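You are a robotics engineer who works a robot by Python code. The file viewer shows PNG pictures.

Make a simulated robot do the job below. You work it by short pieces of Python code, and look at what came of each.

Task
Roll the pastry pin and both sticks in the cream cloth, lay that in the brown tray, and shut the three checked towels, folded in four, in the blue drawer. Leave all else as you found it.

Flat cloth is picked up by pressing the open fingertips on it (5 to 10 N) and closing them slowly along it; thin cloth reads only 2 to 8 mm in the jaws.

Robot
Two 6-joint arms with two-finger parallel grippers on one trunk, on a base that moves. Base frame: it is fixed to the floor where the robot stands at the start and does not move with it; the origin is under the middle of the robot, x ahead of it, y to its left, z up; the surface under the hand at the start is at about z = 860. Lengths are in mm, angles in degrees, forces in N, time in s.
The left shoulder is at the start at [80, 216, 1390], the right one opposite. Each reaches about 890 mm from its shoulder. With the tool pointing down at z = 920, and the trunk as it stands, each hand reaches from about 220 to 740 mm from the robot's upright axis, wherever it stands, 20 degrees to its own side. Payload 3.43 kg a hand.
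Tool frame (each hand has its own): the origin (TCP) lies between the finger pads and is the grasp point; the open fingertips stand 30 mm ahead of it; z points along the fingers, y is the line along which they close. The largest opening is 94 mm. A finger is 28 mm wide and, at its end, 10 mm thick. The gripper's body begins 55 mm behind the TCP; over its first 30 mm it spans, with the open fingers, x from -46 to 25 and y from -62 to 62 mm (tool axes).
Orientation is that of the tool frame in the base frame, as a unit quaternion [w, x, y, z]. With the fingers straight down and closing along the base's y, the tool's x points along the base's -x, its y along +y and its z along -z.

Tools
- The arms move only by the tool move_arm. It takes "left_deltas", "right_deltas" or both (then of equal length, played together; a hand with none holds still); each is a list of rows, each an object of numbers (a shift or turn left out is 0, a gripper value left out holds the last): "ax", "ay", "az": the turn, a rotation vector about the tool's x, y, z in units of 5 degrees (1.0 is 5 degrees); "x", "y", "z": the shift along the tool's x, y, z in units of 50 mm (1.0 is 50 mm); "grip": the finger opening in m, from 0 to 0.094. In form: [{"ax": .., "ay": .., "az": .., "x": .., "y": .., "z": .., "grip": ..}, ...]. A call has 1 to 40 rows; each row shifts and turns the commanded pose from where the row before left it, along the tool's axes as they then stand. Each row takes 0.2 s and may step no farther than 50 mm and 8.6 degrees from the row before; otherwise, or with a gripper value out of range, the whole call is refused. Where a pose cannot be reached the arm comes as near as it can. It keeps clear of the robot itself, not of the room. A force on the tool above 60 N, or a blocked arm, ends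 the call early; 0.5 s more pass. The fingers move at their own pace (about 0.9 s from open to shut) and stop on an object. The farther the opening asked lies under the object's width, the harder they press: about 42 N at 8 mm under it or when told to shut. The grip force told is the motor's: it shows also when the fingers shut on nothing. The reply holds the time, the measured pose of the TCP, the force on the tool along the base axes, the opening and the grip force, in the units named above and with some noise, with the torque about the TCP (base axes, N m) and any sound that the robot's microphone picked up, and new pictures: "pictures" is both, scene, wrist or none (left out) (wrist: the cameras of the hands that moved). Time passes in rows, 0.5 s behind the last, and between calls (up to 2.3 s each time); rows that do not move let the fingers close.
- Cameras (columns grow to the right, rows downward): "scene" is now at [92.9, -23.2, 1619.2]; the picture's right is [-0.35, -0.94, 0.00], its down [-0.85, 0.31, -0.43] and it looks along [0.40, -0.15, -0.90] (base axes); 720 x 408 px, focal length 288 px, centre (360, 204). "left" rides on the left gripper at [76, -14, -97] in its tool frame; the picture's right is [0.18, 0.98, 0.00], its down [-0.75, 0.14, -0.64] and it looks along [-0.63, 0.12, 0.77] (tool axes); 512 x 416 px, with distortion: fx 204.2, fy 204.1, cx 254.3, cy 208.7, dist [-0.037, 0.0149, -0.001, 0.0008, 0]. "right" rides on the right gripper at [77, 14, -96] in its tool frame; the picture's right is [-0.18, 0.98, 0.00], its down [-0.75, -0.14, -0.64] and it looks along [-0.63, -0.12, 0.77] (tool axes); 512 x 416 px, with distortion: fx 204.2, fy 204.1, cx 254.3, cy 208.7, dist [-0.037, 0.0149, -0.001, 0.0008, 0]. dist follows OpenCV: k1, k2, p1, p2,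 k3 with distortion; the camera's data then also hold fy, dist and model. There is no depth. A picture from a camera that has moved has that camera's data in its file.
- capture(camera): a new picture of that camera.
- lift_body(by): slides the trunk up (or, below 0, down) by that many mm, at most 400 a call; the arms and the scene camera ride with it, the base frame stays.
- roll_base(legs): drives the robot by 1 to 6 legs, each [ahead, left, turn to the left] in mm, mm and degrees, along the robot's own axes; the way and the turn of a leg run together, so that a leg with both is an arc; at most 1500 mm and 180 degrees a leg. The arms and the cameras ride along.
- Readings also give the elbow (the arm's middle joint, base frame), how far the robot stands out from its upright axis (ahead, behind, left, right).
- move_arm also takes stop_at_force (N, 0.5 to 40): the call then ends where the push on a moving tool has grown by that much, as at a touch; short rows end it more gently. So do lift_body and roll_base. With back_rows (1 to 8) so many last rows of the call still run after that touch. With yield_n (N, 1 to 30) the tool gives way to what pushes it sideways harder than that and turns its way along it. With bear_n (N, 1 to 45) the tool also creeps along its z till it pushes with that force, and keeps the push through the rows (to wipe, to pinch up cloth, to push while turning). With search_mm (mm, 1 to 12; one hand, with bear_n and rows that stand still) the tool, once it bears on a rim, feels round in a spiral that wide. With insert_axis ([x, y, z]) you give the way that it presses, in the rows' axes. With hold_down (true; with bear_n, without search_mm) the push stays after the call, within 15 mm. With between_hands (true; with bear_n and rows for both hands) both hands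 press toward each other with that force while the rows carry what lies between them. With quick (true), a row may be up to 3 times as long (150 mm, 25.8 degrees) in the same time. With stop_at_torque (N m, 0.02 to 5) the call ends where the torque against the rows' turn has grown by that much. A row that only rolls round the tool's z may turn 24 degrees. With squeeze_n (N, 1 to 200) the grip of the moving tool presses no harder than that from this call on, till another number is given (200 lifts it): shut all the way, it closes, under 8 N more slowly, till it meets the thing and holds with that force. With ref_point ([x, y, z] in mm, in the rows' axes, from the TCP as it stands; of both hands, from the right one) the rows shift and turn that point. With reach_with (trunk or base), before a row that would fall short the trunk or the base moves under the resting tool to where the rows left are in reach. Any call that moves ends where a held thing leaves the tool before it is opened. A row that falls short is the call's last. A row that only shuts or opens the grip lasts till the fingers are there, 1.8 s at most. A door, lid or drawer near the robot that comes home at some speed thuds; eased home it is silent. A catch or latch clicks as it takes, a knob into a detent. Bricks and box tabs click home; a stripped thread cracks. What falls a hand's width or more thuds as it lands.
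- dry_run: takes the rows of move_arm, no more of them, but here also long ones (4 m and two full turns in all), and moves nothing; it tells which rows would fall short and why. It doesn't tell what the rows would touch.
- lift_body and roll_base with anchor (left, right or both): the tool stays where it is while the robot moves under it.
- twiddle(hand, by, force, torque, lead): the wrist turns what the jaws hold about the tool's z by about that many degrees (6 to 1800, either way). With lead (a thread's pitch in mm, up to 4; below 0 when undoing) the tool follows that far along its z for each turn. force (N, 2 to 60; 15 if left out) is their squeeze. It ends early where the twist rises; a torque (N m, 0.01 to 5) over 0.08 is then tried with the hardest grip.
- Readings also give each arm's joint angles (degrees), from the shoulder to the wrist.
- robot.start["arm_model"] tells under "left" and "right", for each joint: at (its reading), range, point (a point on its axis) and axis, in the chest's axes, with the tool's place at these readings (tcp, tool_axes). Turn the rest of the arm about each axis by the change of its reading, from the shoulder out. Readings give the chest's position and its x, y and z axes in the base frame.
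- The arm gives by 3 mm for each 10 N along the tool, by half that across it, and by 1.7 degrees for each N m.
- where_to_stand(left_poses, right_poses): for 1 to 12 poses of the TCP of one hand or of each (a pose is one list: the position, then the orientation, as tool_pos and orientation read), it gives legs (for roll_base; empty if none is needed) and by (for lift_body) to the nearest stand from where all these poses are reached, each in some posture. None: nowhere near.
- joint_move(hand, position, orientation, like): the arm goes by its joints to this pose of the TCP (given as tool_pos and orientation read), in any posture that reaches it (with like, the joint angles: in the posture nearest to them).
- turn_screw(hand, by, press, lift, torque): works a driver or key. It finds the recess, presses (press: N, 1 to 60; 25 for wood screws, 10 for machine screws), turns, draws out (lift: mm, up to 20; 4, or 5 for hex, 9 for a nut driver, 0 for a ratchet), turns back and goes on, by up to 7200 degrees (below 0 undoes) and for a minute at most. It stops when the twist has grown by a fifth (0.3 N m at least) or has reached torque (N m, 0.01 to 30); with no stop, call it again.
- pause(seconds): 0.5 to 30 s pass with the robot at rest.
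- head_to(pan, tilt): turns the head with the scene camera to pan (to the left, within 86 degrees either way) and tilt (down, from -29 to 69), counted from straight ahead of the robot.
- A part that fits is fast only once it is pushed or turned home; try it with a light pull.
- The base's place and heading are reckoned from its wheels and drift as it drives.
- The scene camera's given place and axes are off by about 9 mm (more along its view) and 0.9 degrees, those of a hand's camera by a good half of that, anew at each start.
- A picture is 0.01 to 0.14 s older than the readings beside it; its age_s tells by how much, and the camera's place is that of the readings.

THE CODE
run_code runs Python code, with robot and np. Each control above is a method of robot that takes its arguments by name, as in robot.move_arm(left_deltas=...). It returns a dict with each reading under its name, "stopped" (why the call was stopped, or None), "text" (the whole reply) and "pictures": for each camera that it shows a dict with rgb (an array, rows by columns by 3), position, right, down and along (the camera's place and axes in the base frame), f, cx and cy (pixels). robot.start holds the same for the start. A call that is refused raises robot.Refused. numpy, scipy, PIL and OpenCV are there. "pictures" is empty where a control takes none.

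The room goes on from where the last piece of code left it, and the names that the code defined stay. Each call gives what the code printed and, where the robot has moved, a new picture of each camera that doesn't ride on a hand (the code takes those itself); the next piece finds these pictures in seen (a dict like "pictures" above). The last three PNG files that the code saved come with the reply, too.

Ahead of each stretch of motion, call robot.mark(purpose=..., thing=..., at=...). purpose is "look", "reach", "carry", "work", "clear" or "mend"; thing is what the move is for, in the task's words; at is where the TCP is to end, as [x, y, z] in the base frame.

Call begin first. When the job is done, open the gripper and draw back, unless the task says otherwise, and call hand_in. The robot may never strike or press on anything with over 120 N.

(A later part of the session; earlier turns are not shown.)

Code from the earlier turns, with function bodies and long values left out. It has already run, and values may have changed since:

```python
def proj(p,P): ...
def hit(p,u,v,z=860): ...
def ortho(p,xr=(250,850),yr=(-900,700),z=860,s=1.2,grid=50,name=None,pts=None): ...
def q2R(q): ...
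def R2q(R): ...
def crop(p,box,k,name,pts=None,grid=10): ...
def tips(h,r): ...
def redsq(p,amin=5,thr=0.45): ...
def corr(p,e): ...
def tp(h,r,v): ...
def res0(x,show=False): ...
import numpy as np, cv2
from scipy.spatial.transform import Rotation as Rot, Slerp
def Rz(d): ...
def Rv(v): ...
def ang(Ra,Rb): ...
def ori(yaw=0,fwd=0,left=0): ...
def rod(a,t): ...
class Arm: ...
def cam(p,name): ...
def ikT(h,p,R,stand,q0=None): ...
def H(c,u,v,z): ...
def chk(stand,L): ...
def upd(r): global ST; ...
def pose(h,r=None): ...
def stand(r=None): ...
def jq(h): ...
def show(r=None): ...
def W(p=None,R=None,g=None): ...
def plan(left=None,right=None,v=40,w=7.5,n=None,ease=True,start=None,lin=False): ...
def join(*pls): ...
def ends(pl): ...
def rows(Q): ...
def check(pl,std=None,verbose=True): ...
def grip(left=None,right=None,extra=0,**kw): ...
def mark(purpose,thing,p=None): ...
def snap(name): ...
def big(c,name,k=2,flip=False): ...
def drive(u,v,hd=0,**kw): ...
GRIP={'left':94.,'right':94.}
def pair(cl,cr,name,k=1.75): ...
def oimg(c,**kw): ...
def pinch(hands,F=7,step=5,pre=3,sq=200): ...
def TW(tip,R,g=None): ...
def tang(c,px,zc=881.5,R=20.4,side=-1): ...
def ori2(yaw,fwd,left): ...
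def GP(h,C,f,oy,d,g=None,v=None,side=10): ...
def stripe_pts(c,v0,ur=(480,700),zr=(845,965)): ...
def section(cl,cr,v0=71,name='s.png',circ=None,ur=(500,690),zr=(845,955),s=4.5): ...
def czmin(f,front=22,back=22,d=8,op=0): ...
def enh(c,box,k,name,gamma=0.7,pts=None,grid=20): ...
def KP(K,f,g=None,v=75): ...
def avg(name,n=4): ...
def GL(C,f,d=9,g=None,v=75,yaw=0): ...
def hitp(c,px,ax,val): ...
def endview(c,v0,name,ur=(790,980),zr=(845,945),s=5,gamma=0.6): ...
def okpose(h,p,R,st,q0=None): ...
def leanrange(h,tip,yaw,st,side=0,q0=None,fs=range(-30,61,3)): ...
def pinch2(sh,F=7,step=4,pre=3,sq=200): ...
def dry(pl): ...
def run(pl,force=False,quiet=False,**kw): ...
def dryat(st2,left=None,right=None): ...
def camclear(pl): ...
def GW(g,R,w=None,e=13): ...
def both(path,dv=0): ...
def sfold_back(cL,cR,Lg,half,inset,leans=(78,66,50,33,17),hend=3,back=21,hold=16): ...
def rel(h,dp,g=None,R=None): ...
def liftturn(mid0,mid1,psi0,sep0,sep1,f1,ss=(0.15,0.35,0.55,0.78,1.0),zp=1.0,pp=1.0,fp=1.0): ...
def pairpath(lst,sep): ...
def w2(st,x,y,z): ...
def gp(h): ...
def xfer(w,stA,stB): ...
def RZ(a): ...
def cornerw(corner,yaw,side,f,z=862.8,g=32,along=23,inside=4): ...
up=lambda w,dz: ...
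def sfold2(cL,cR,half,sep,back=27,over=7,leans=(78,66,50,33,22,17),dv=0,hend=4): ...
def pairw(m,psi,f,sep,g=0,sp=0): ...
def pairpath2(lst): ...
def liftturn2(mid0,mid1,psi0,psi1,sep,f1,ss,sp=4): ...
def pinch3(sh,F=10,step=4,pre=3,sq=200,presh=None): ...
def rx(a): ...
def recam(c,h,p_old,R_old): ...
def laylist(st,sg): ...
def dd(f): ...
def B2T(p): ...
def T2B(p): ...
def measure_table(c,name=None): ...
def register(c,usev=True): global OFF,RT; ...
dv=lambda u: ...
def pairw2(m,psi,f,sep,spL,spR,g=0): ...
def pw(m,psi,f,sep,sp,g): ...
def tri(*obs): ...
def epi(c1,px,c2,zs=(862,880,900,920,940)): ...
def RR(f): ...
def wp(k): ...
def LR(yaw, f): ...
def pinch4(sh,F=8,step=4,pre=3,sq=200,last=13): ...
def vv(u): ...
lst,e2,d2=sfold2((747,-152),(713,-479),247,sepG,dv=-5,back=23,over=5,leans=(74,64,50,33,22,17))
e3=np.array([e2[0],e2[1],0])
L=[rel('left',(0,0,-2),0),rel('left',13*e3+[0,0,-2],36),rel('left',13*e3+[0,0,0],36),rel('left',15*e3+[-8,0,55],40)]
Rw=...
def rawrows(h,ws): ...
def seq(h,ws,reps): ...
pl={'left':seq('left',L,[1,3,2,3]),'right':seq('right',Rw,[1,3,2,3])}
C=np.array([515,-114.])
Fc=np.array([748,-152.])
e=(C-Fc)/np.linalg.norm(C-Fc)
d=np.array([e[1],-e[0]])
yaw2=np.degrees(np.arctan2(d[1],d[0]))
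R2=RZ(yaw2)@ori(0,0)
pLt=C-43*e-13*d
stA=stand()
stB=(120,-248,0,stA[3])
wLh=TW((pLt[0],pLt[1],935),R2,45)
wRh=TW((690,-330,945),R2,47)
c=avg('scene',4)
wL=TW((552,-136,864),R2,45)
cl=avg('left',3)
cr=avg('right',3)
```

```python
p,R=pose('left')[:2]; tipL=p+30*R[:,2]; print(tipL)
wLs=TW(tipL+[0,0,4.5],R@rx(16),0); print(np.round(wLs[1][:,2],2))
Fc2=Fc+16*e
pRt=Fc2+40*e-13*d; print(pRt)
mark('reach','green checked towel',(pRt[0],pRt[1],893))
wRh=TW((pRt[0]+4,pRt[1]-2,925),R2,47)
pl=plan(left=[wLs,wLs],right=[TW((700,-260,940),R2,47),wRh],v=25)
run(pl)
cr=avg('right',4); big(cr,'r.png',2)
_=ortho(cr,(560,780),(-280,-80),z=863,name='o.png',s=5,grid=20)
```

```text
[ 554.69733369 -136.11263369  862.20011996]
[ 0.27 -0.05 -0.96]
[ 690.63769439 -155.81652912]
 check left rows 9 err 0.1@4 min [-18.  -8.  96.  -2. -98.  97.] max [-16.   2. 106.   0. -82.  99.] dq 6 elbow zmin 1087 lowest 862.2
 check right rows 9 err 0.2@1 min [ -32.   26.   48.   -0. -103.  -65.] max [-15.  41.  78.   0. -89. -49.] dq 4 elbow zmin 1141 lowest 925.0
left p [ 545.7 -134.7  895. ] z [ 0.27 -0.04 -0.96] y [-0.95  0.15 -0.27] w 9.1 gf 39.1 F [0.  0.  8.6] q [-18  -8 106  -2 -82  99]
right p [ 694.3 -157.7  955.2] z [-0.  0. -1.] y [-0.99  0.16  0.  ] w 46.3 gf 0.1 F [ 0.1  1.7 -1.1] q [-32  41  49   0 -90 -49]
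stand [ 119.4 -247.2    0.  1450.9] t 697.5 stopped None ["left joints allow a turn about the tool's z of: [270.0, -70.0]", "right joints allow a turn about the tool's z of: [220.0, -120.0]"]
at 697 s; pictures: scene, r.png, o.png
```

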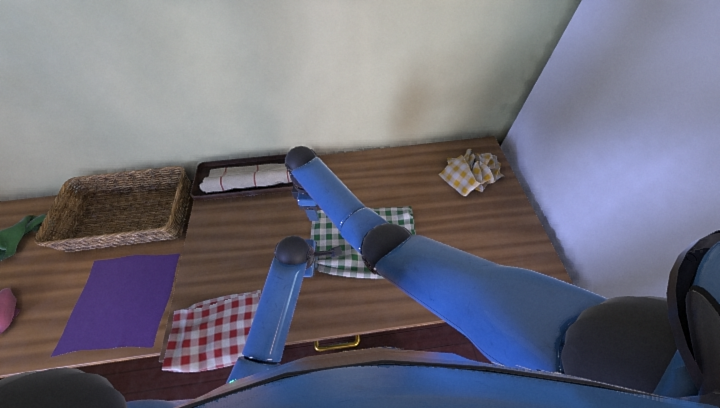

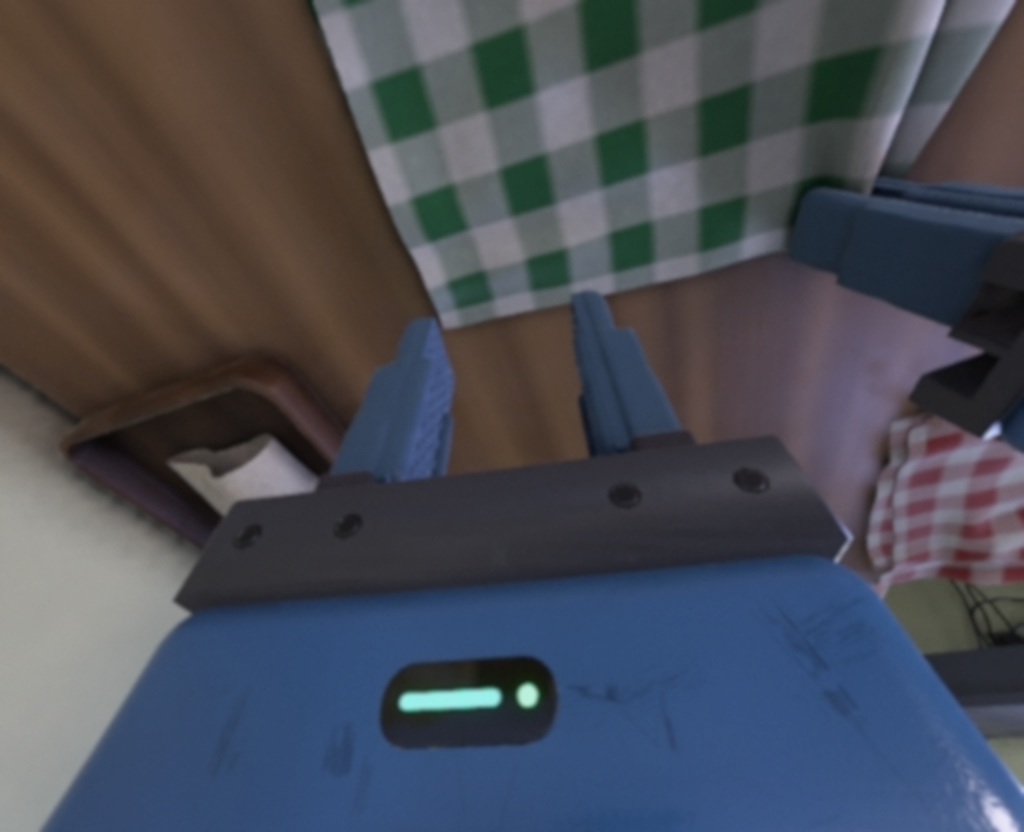

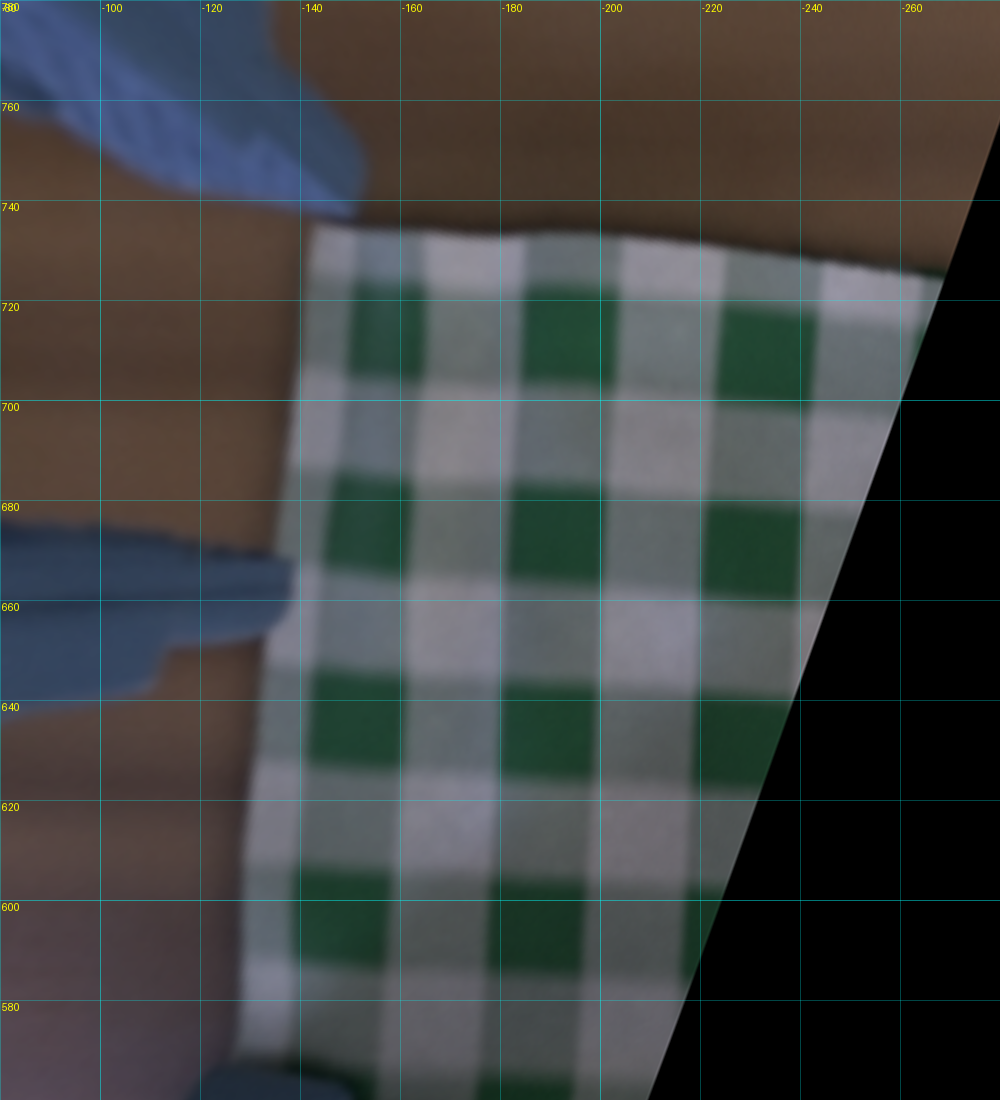

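```python
yaw3=84; R3=RZ(yaw3)@ori(0,0); e3=RZ(yaw3)@[0,1,0]; d3=RZ(yaw3)@[1,0,0]
pR=np.array([735,-142.5,864])+40*e3-17*d3; print(pR)
wR=TW(pR,R3,47)
run(plan(right=[up(wR,22),wR],v=20),quiet=True)
pinch4({'right':20*e3},F=11)
cl=avg('left',3); cr=avg('right',3); pair(cl,cr,'p.png')
```

```text
[ 693.44214031 -155.22573369  864.        ]
left p [ 545.4 -134.8  895. ] z [ 0.27 -0.04 -0.96] y [-0.95  0.15 -0.28] w 9.1 gf 38.8 F [ 0.6 -1.7  7.5] q [-18  -8 106  -2 -82  99]
right p [ 679.9 -152.1  892.5] z [ 0.01  0.   -1.  ] y [-0.99  0.1  -0.01] w 5.0 gf 9.4 F [ 2.5  0.9 11.1] q [-33  42  34   0 -76 -51]
stand [ 118.2 -247.9    0.  1450.9] t 706.6 stopped None ["right joints allow a turn about the tool's z of: [220.0, -120.0]"]
at 707 s; pictures: scene, p.png
```

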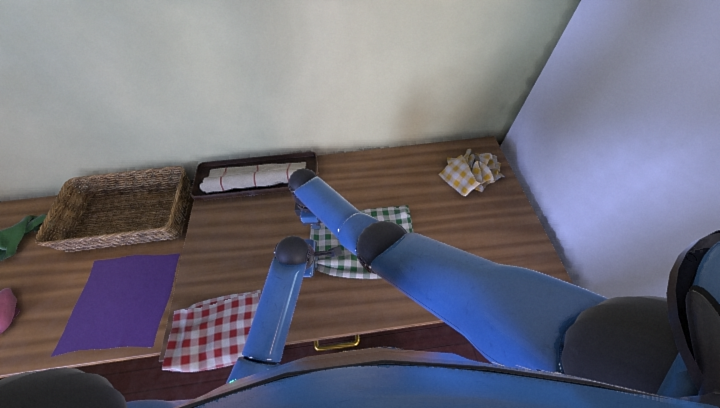

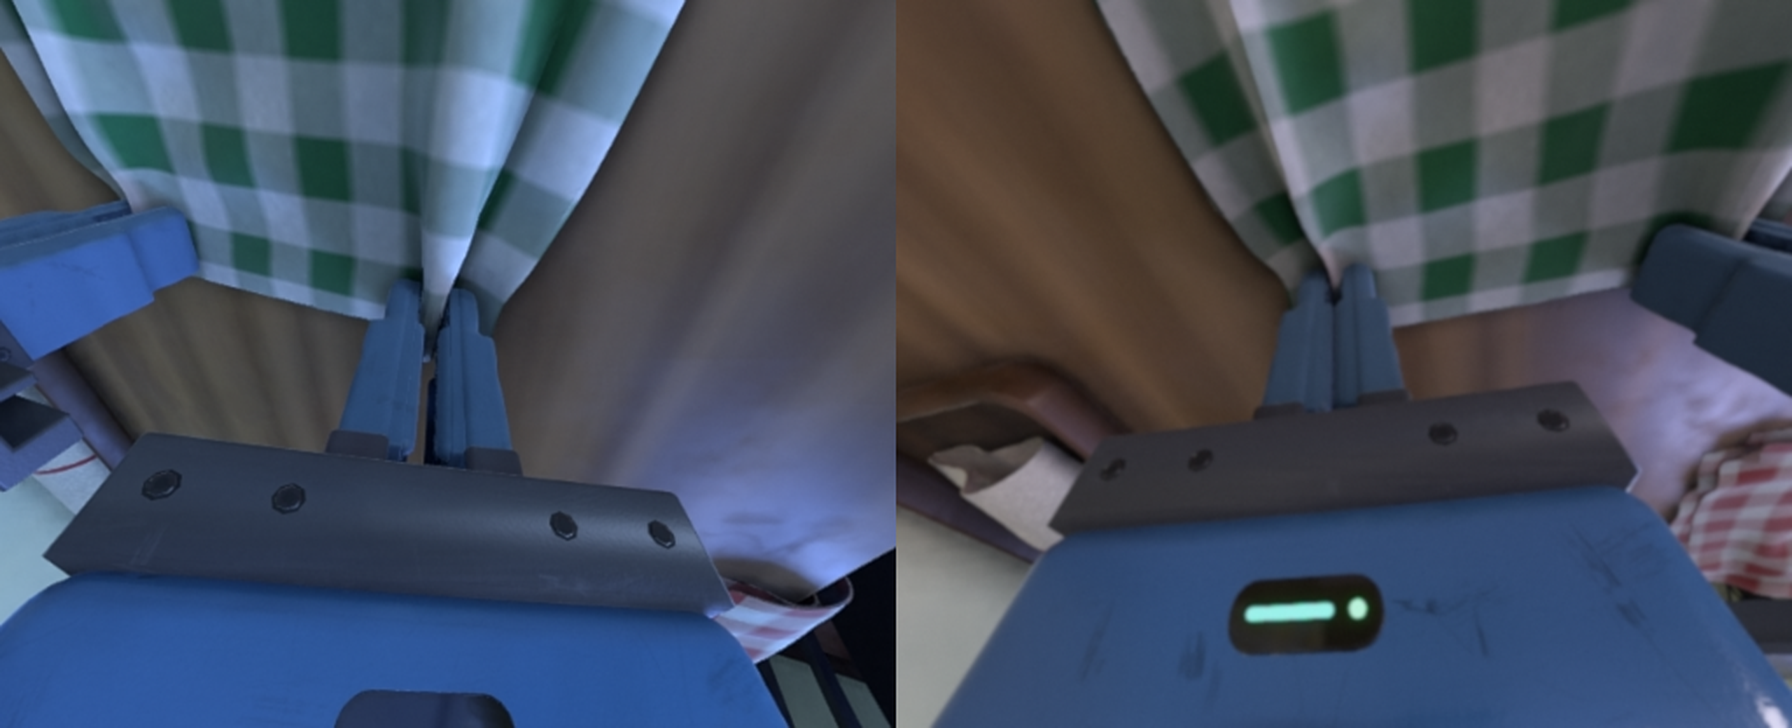

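```python
gL=gp('left'); gR=gp('right'); print(gL,gR,np.linalg.norm(gL-gR))
m=(gL+gR)/2; ee=(gL-gR); psi0=np.degrees(np.arctan2(-ee[0],ee[1])); sep2=np.linalg.norm(ee[:2]); print(m,psi0,sep2)
mark('work','green checked towel',(m[0],m[1],930))
w1=pairw2((m[0],m[1],m[2]+8),psi0,0,sep2-1,16,0)
w2_=pairw2((m[0],m[1]-6,m[2]+50),psi0-3,4,sep2-3,16,4)
pl=plan(left=[w1[0],w2_[0]],right=[w1[1],w2_[1]],v=12)
run(pl)
cl=avg('left',3); cr=avg('right',3); pair(cl,cr,'p.png')
c=avg('scene',4); _=enh(c,(270,170,430,290),8,'e.png',gamma=0.8)
```

```text
[ 551.52426253 -148.9548889   866.16895184] [ 678.86483931 -165.03153983  862.48347756] 128.40429868045644
[ 615.19455092 -156.99321436  864.3262147 ] 82.80451956365503 128.35139733903483
 check left rows 7 err 0.2@5 min [-21.  -8. 105.  -7. -91.  99.] max [-18.  -6. 113.  -2. -82. 101.] dq 2 elbow zmin 1087 lowest 863.4
 check right rows 7 err 0.1@2 min [-33.  38.  34.  -0. -90. -51.] max [-30.  43.  51.   6. -76. -49.] dq 3 elbow zmin 1189 lowest 862.4
left p [ 547.5 -138.8  940.1] z [ 0.28  0.01 -0.96] y [-0.94  0.19 -0.27] w 9.1 gf 39.4 F [-0.5  0.9 -3.1] q [-21  -7 112  -7 -90  99]
right p [ 678.5 -165.3  938.7] z [-0.07  0.08 -0.99] y [-0.98  0.17  0.08] w 2.4 gf 42.4 F [ 0.1  1.5 -2.5] q [-30  38  51   6 -90 -50]
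stand [ 120.5 -247.3    0.  1450.9] t 709.0 stopped None ["left joints allow a turn about the tool's z of: [270.0, -70.0]", "right joints allow a turn about the tool's z of: [220.0, -120.0]"]
at 709 s; pictures: scene, p.png, e.png
```

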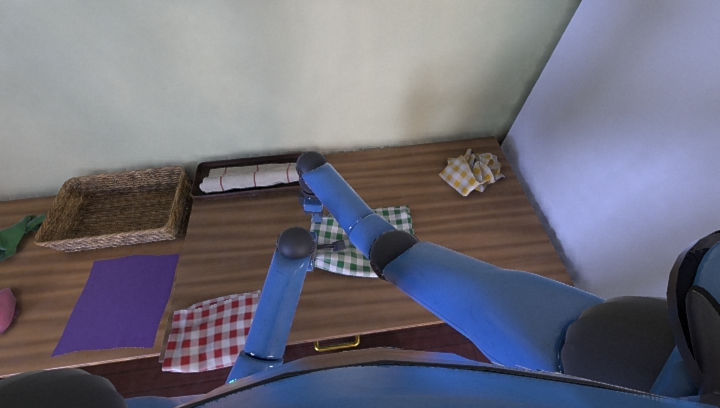

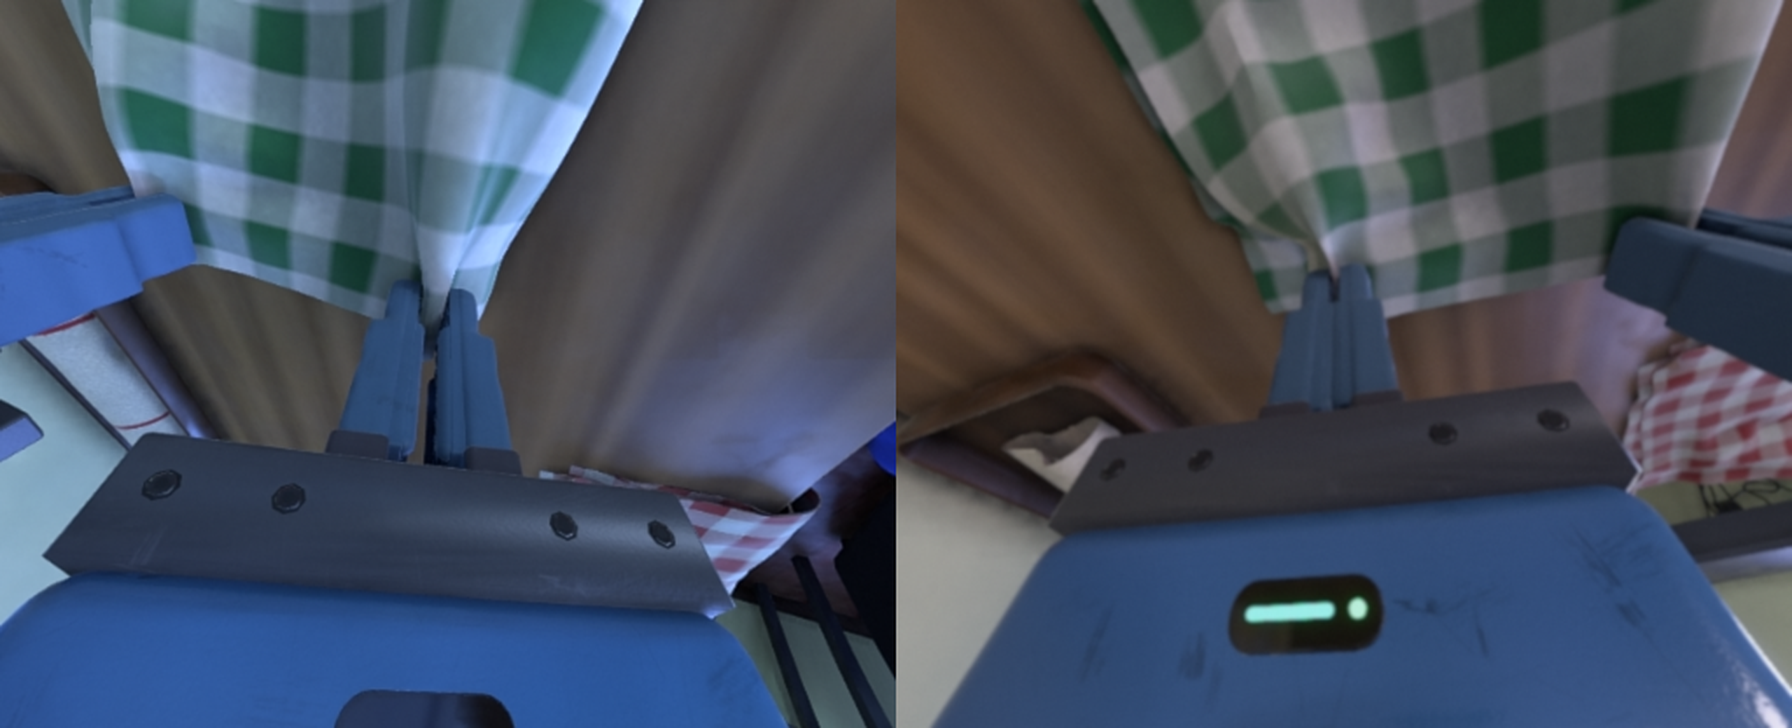

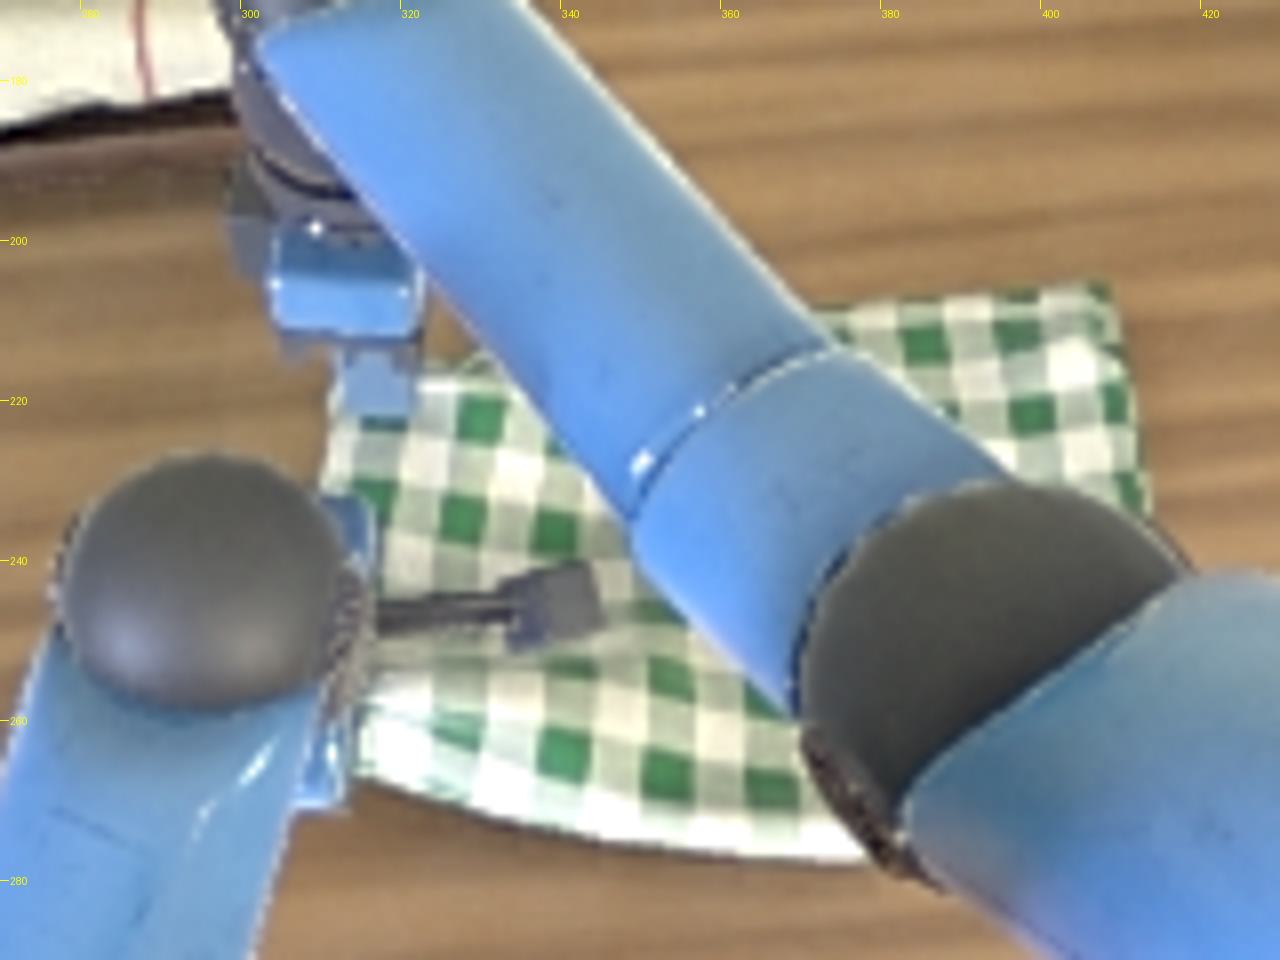

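```python
def pinch5(sh,F=8,step=4,pre=3,last=14):
    a={}
    n=max(int(np.ceil((GRIP[h]-last)/step)) for h in sh)
    for h,s in sh.items():
        R=pose(h)[1]; d=R.T@np.array(s,float); g0=GRIP[h]
        gs=np.linspace(g0,last,n+1); rws=[{'x':0.0}]*pre
        for i in range(n):
            k=(gs[i]-gs[i+1])/(g0-last)*0.85
            rws.append({'grip':float(gs[i+1])/1000,'x':float(d[0]*k/50),'y':float(d[1]*k/50)})
        a[h+'_deltas']=rws; GRIP[h]=last
    r=upd(robot.move_arm(**a,bear_n=F,squeeze_n=200))
    r=upd(robot.move_arm(**{h+'_deltas':[{'grip':0.0}] for h in sh}))
    for h in sh: GRIP[h]=0
    show(); return r
mark('mend','green checked towel',(693,-155,893))
wLb=TW(tipL+[0,0,5.5],R2@rx(16),0)
wRb=TW((679,-152.5,866),R3,0)
pl=plan(left=[up(wLb,10),wLb],right=[up(wRb,10),wRb],v=14)
run(pl,quiet=True)
Rw=[TW(np.array([679,-152.5,866])-18*e3,R3,47),TW(np.array([679,-152.5,868])-18*e3,R3,47),TW(np.array([679,-152.5,890])-18*e3,R3,47)]
run({'right':seq('right',Rw,[4,1,2])})
cl=avg('left',3); cr=avg('right',4); pair(cl,cr,'p.png')
_=ortho(cr,(600,780),(-260,-100),z=863,name='o.png',s=6,grid=20)
```

```text
check right rows 7 err 0.2@4 min [-33.  41.  22.   0. -80. -52.] max [-32.  49.  37.   0. -71. -51.] dq 8 elbow zmin 1203 lowest 866.0
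left p [ 546.6 -135.1  896.3] z [ 0.27 -0.04 -0.96] y [-0.95  0.16 -0.28] w 9.1 gf 38.9 F [-0.3 -0.6  0.8] q [-18  -8 106  -3 -82  99]
right p [ 696.5 -154.3  918.9] z [ 0.  0. -1.] y [-0.99  0.11  0.  ] w 47.3 gf 0.1 F [ 1.4  0.3 -2.6] q [-32  44  36   0 -80 -52]
stand [ 120.3 -247.2    0.  1450.9] t 712.2 stopped None ["right joints allow a turn about the tool's z of: [220.0, -120.0]"]
at 712 s; pictures: scene, p.png, o.png
```

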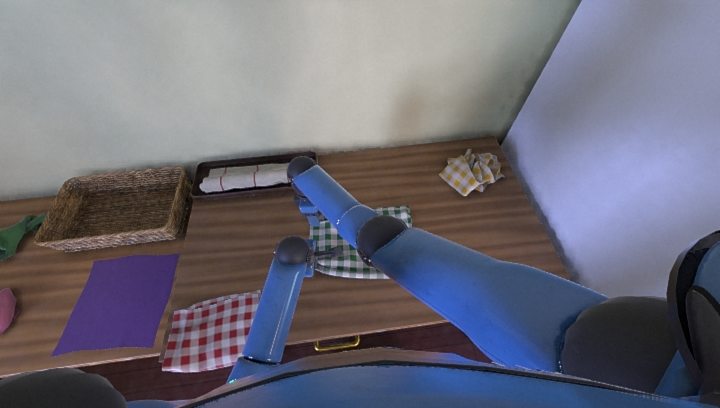

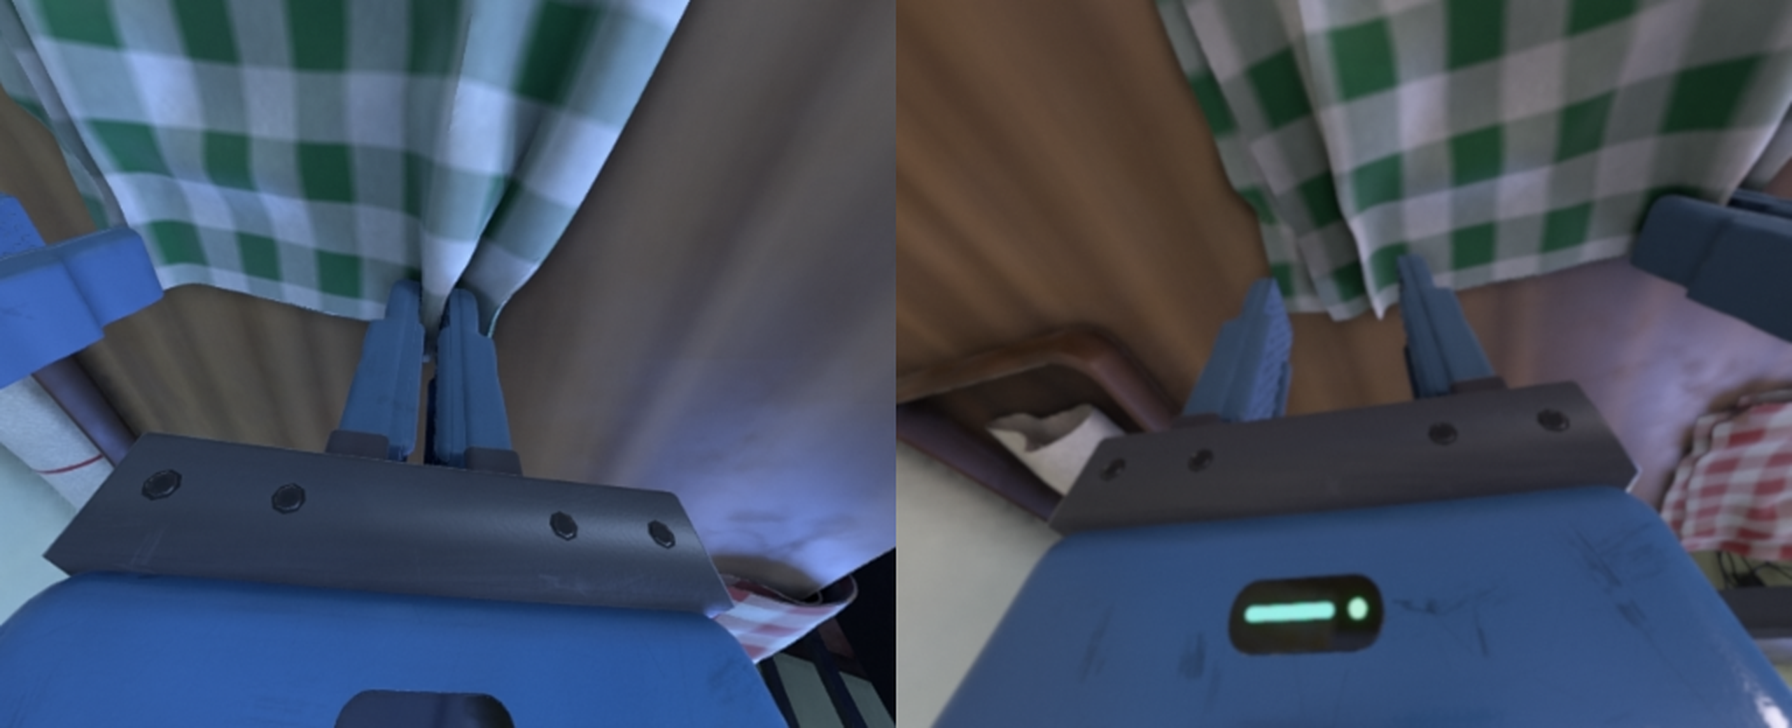

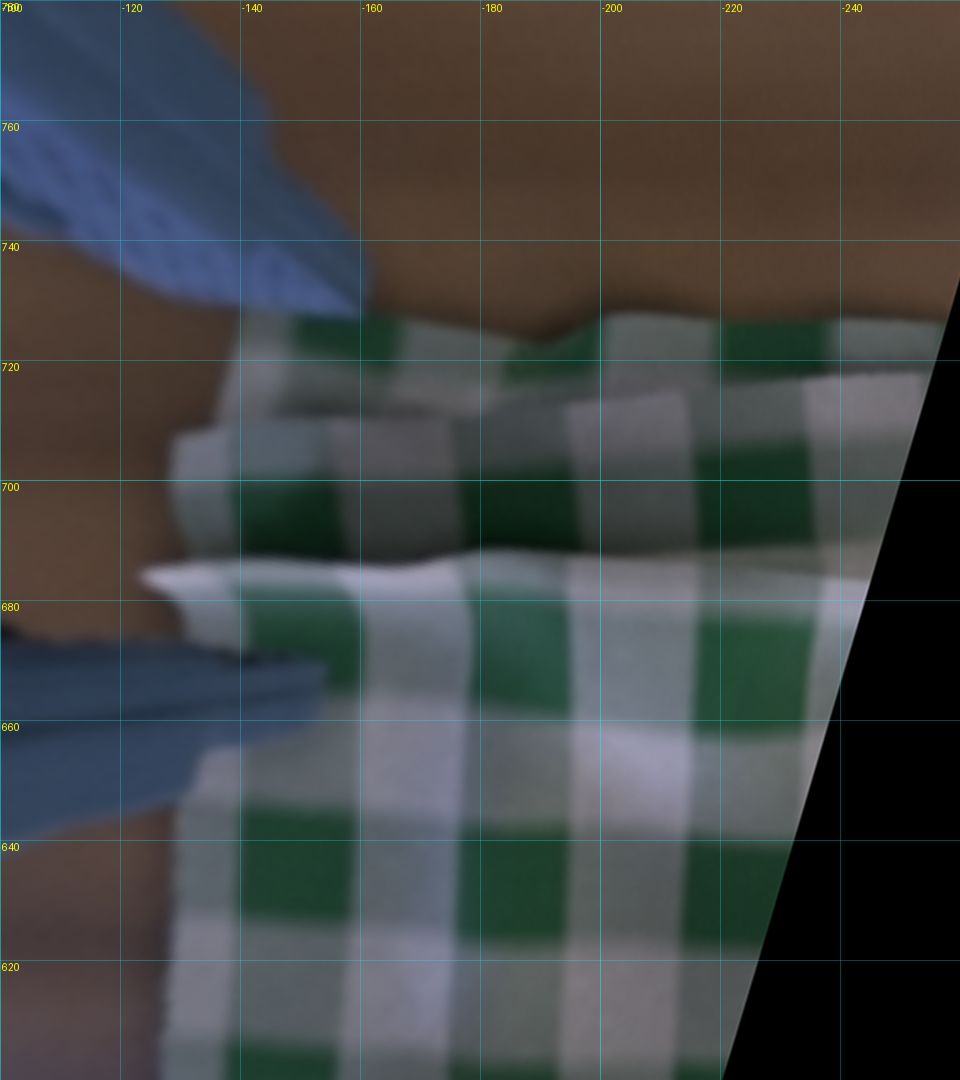

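```python
wA=TW((684,-151,864.5),R3,26)
run({'right':seq('right',[up(wA,22),up(wA,20),wA],[3,1,3])},quiet=True)
R=pose('right')[1]; dd=R.T@(-11*e3)
rws=[{'x':0.0}]*2+[{'grip':g/1000,'x':float(dd[0]/5/50),'y':float(dd[1]/5/50)} for g in np.linspace(26,48,6)[1:]]+[{'x':0.0}]
r=upd(robot.move_arm(right_deltas=rws,bear_n=5)); GRIP['right']=48; show()
cl=avg('left',3); cr=avg('right',4); pair(cl,cr,'p.png')
```

```text
left p [ 545.9 -135.1  896.4] z [ 0.27 -0.04 -0.96] y [-0.95  0.16 -0.28] w 9.1 gf 39.4 F [ 0.4 -0.6  0.5] q [-18  -8 106  -3 -82  99]
right p [ 695.7 -151.5  892.6] z [ 0.  0. -1.] y [-0.99  0.11 -0.  ] w 47.8 gf 0.1 F [-2.   1.2  3.1] q [-32  52  15   0 -67 -52]
stand [ 119.2 -247.1    0.  1450.9] t 716.1 stopped None ["right joints allow a turn about the tool's z of: [220.0, -120.0]"]
at 716 s; pictures: scene, p.png
```

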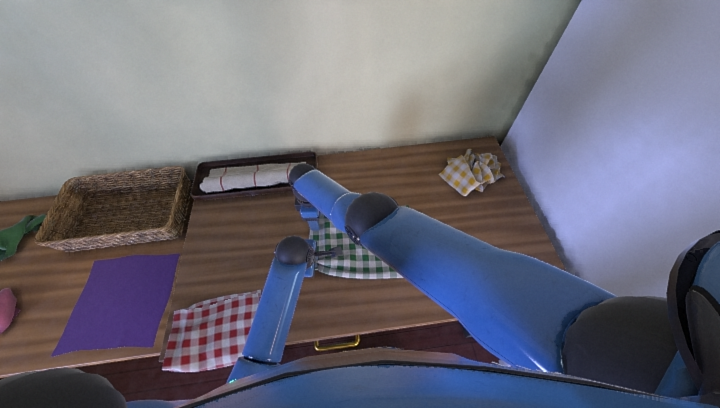

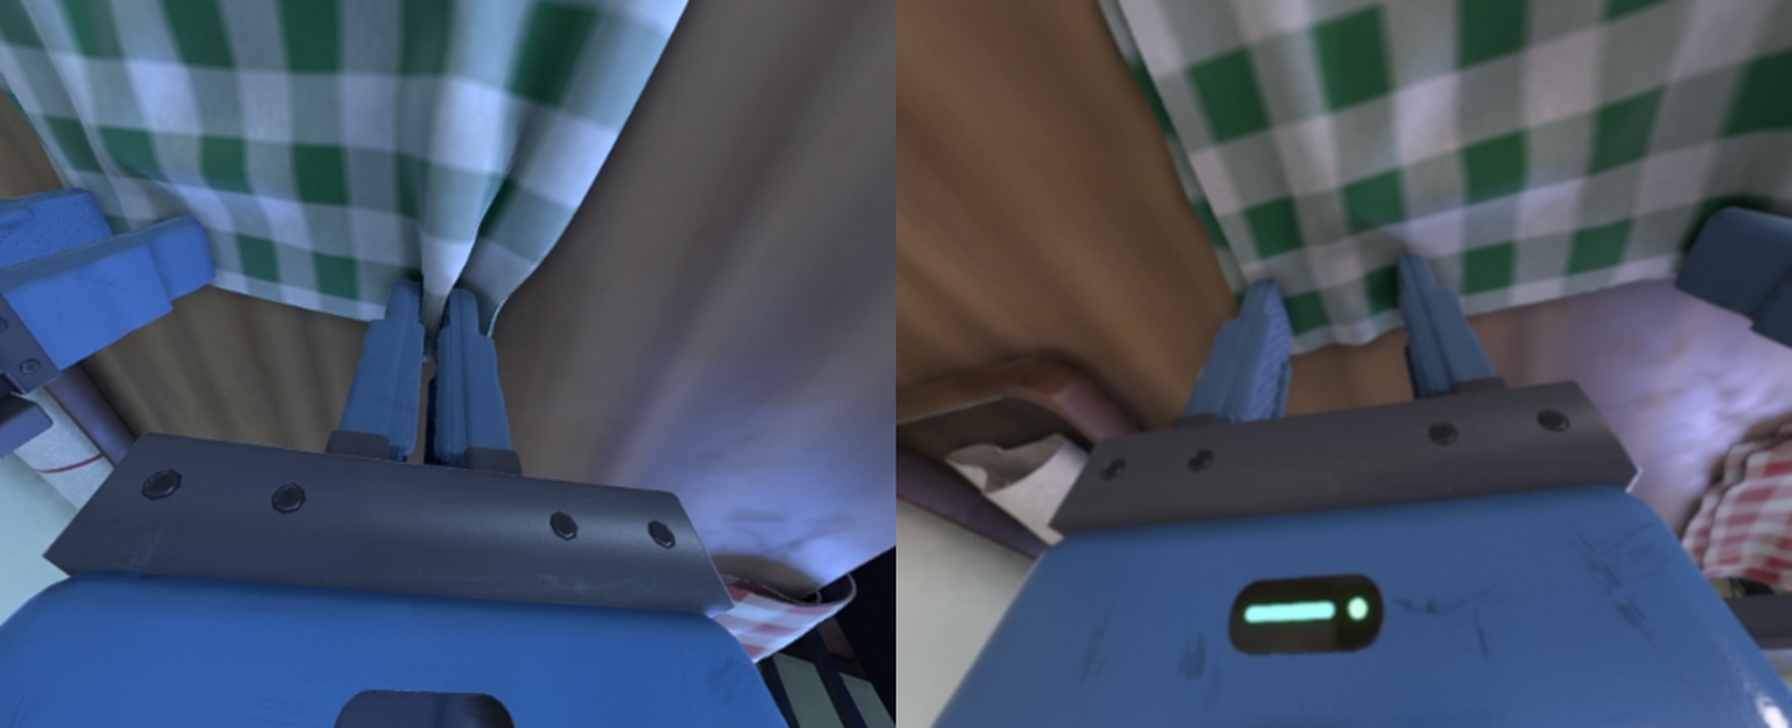

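```python
pinch5({'right':20*e3},F=11)
cl=avg('left',3); cr=avg('right',4); pair(cl,cr,'p.png')
```

```text
left p [ 549.5 -135.7  897.4] z [ 0.29 -0.04 -0.96] y [-0.94  0.15 -0.29] w 9.6 gf 40.5 F [10.  -1.6 -2.4] q [-18  -8 106  -3 -81  99]
right p [ 692.8 -152.   892.6] z [-0.01 -0.   -1.  ] y [-0.99  0.11  0.01] w 7.0 gf 35.8 F [-9.7  1.  13.6] q [-32  51  17   0 -69 -52]
stand [ 118.9 -247.6    0.  1450.1] t 718.8 stopped None ["right joints allow a turn about the tool's z of: [30.0, 0.0]"]
at 719 s; pictures: scene, p.png
```

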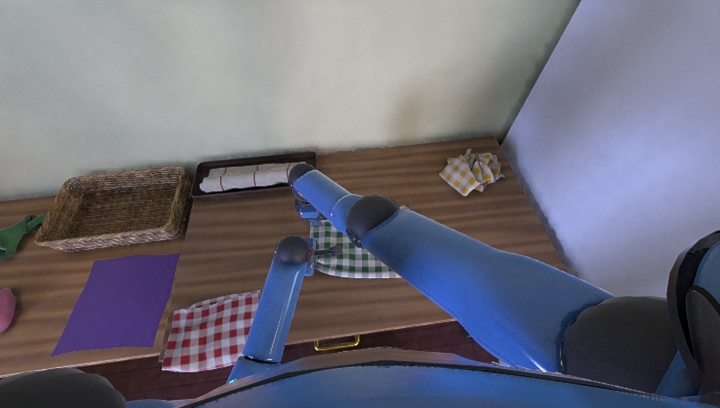

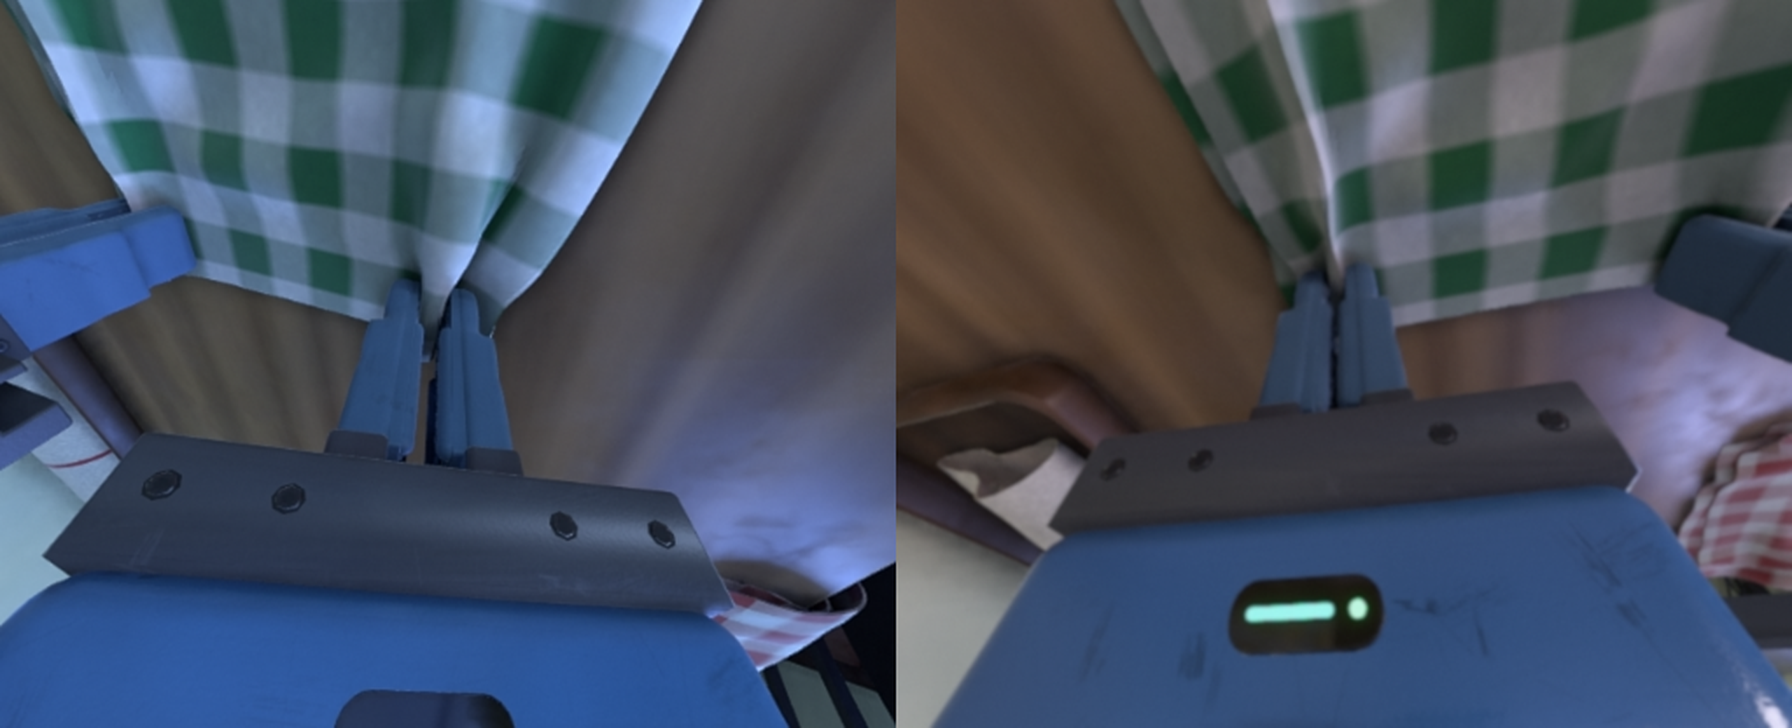

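```python
gL=gp('left'); gR=gp('right'); print(gL,gR,np.linalg.norm(gL-gR))
m=(gL+gR)/2; ee=(gL-gR); psi0=np.degrees(np.arctan2(-ee[0],ee[1])); sep2=np.linalg.norm(ee[:2]); print(m,psi0,sep2)
mark('work','green checked towel',(m[0],m[1],930))
w1=pairw2((m[0]-6,m[1],m[2]+6),psi0,0,sep2-12,16,0)
w2_=pairw2((m[0]-8,m[1]-6,m[2]+50),psi0-3,4,sep2-13,16,4)
pl=plan(left=[w1[0],w2_[0]],right=[w1[1],w2_[1]],v=12)
run(pl)
cl=avg('left',3); cr=avg('right',3); pair(cl,cr,'p.png')
gL=gp('left'); gR=gp('right'); print(gL,gR,np.linalg.norm(gL-gR))
```

```text
[ 556.11710011 -149.71814896  868.62673669] [ 691.15346287 -164.9936603   862.63781859] 136.02951022583935
[ 623.63528149 -157.35590463  865.63227764] 83.54605333856331 135.89761039918994
 check left rows 7 err 0.1@4 min [-21.  -8. 106.  -7. -92.  99.] max [-18.  -6. 113.  -3. -81. 102.] dq 2 elbow zmin 1086 lowest 865.7
 check right rows 7 err 0.1@0 min [-33.  38.  17.   0. -91. -52.] max [-30.  51.  52.   6. -68. -50.] dq 11 elbow zmin 1187 lowest 862.5
left p [ 546.8 -140.4  944.7] z [ 0.26  0.02 -0.96] y [-0.95  0.18 -0.26] w 9.1 gf 39.2 F [-0.2 -3.1 -1.9] q [-21  -6 113  -7 -93 100]
right p [ 681.5 -163.6  941.2] z [-0.05  0.08 -1.  ] y [-0.99  0.16  0.06] w 4.1 gf 41.6 F [ 0.5  1.8 -2.9] q [-30  37  52   5 -90 -51]
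stand [ 120.6 -247.1    0.  1450.2] t 720.7 stopped None ["left joints allow a turn about the tool's z of: [270.0, -70.0]", "right joints allow a turn about the tool's z of: [220.0, -120.0]"]
[ 552.52684282 -152.53573017  914.88958078] [ 677.95238639 -174.02630588  910.39416332] 127.33271615471092
at 721 s; pictures: scene, p.png
```

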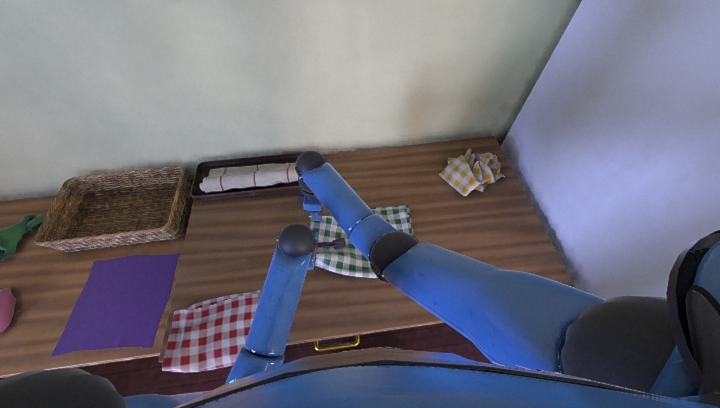

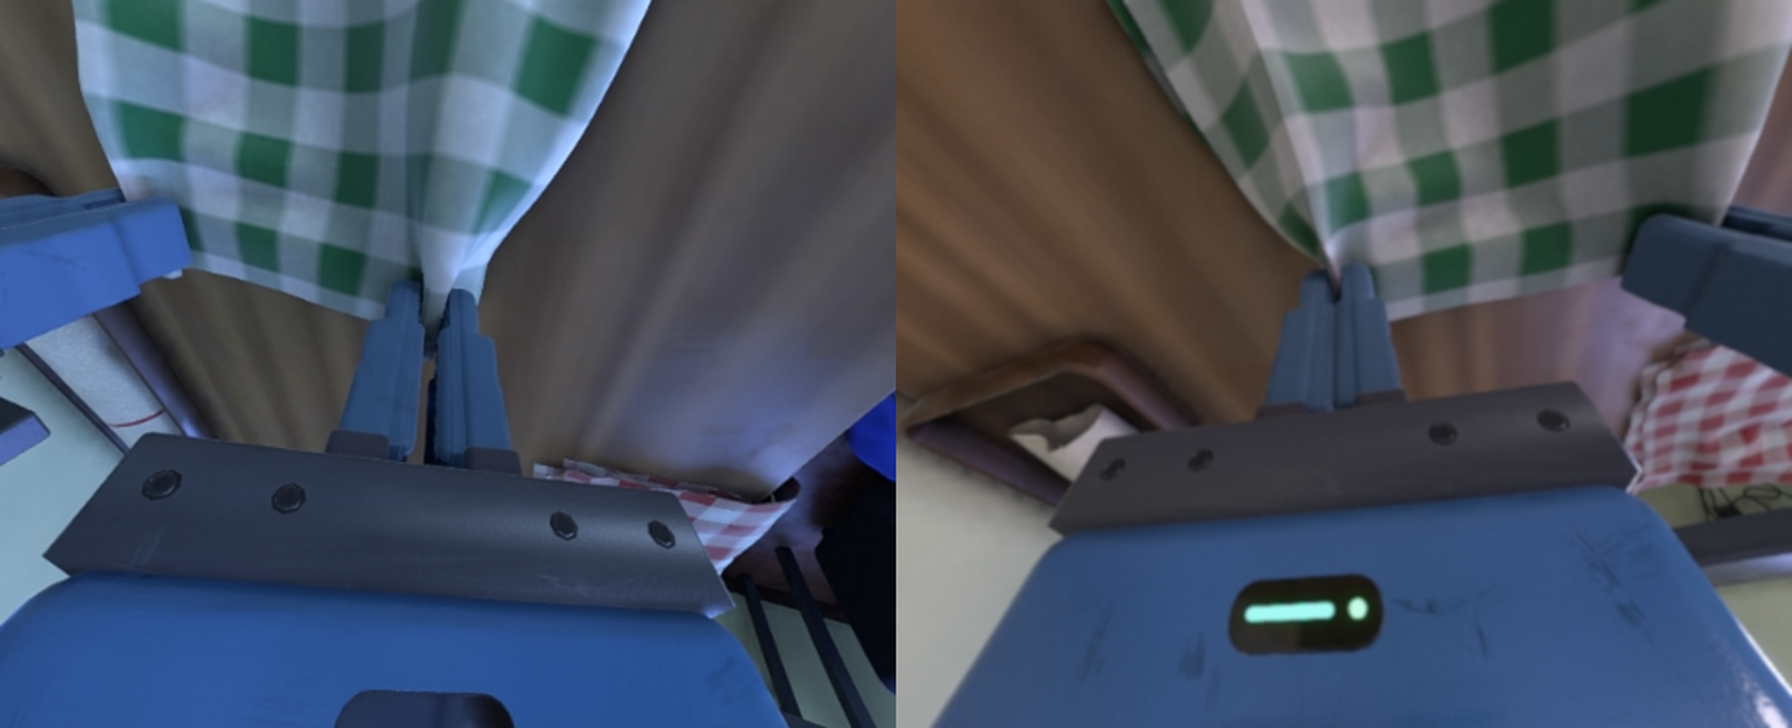

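```python
st=stand()
sep3=126
wps=[pairw2((628,-212,1005),63,22,sep3,15,9),pairw2((662,-250,1125),33,50,sep3,14,12),pairw2(w2(st,575,0,1215),0,78,sep3,13,13)]
mark('work','green checked towel',w2(st,575,0,1215))
pl=plan(left=[w[0] for w in wps],right=[w[1] for w in wps],v=28,w=7)
print(len(pl['left']))
run(pl)
c=avg('scene',6); big(c,'s.png',2)
cl=avg('left',3); cr=avg('right',3); pair(cl,cr,'p.png')
```

```text
19
 check left rows 18 err 0.0@17 min [ -40.   -6.  113.  -40. -107.    9.] max [-20.   6. 134.  -7. -55. 100.] dq 8 elbow zmin 1086 lowest 912.3
 check right rows 18 err 0.0@16 min [ -30.   -1.   52.   -8. -103.  -51.] max [ -4.  37. 133.  34. -55.   9.] dq 9 elbow zmin 1088 lowest 909.8
left p [ 668.8 -176.4 1233.2] z [ 0.95 -0.23 -0.2 ] y [ 0.22  0.97 -0.05] w 8.4 gf 36.0 F [ 1.  -1.1 -4. ] q [-20  -1 133  -8 -54   9]
right p [ 670.7 -316.4 1234.6] z [ 0.95  0.23 -0.21] y [-0.22  0.97  0.04] w 3.6 gf 41.9 F [-0.7  0.1 -7.1] q [-20   0 133  -8 -55   8]
stand [ 120.4 -246.8    0.  1450.2] t 724.7 stopped None ["left joints allow a turn about the tool's z of: [180.0, -160.0]", "right joints allow a turn about the tool's z of: [160.0, -180.0]"]
at 725 s; pictures: scene, s.png, p.png
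```

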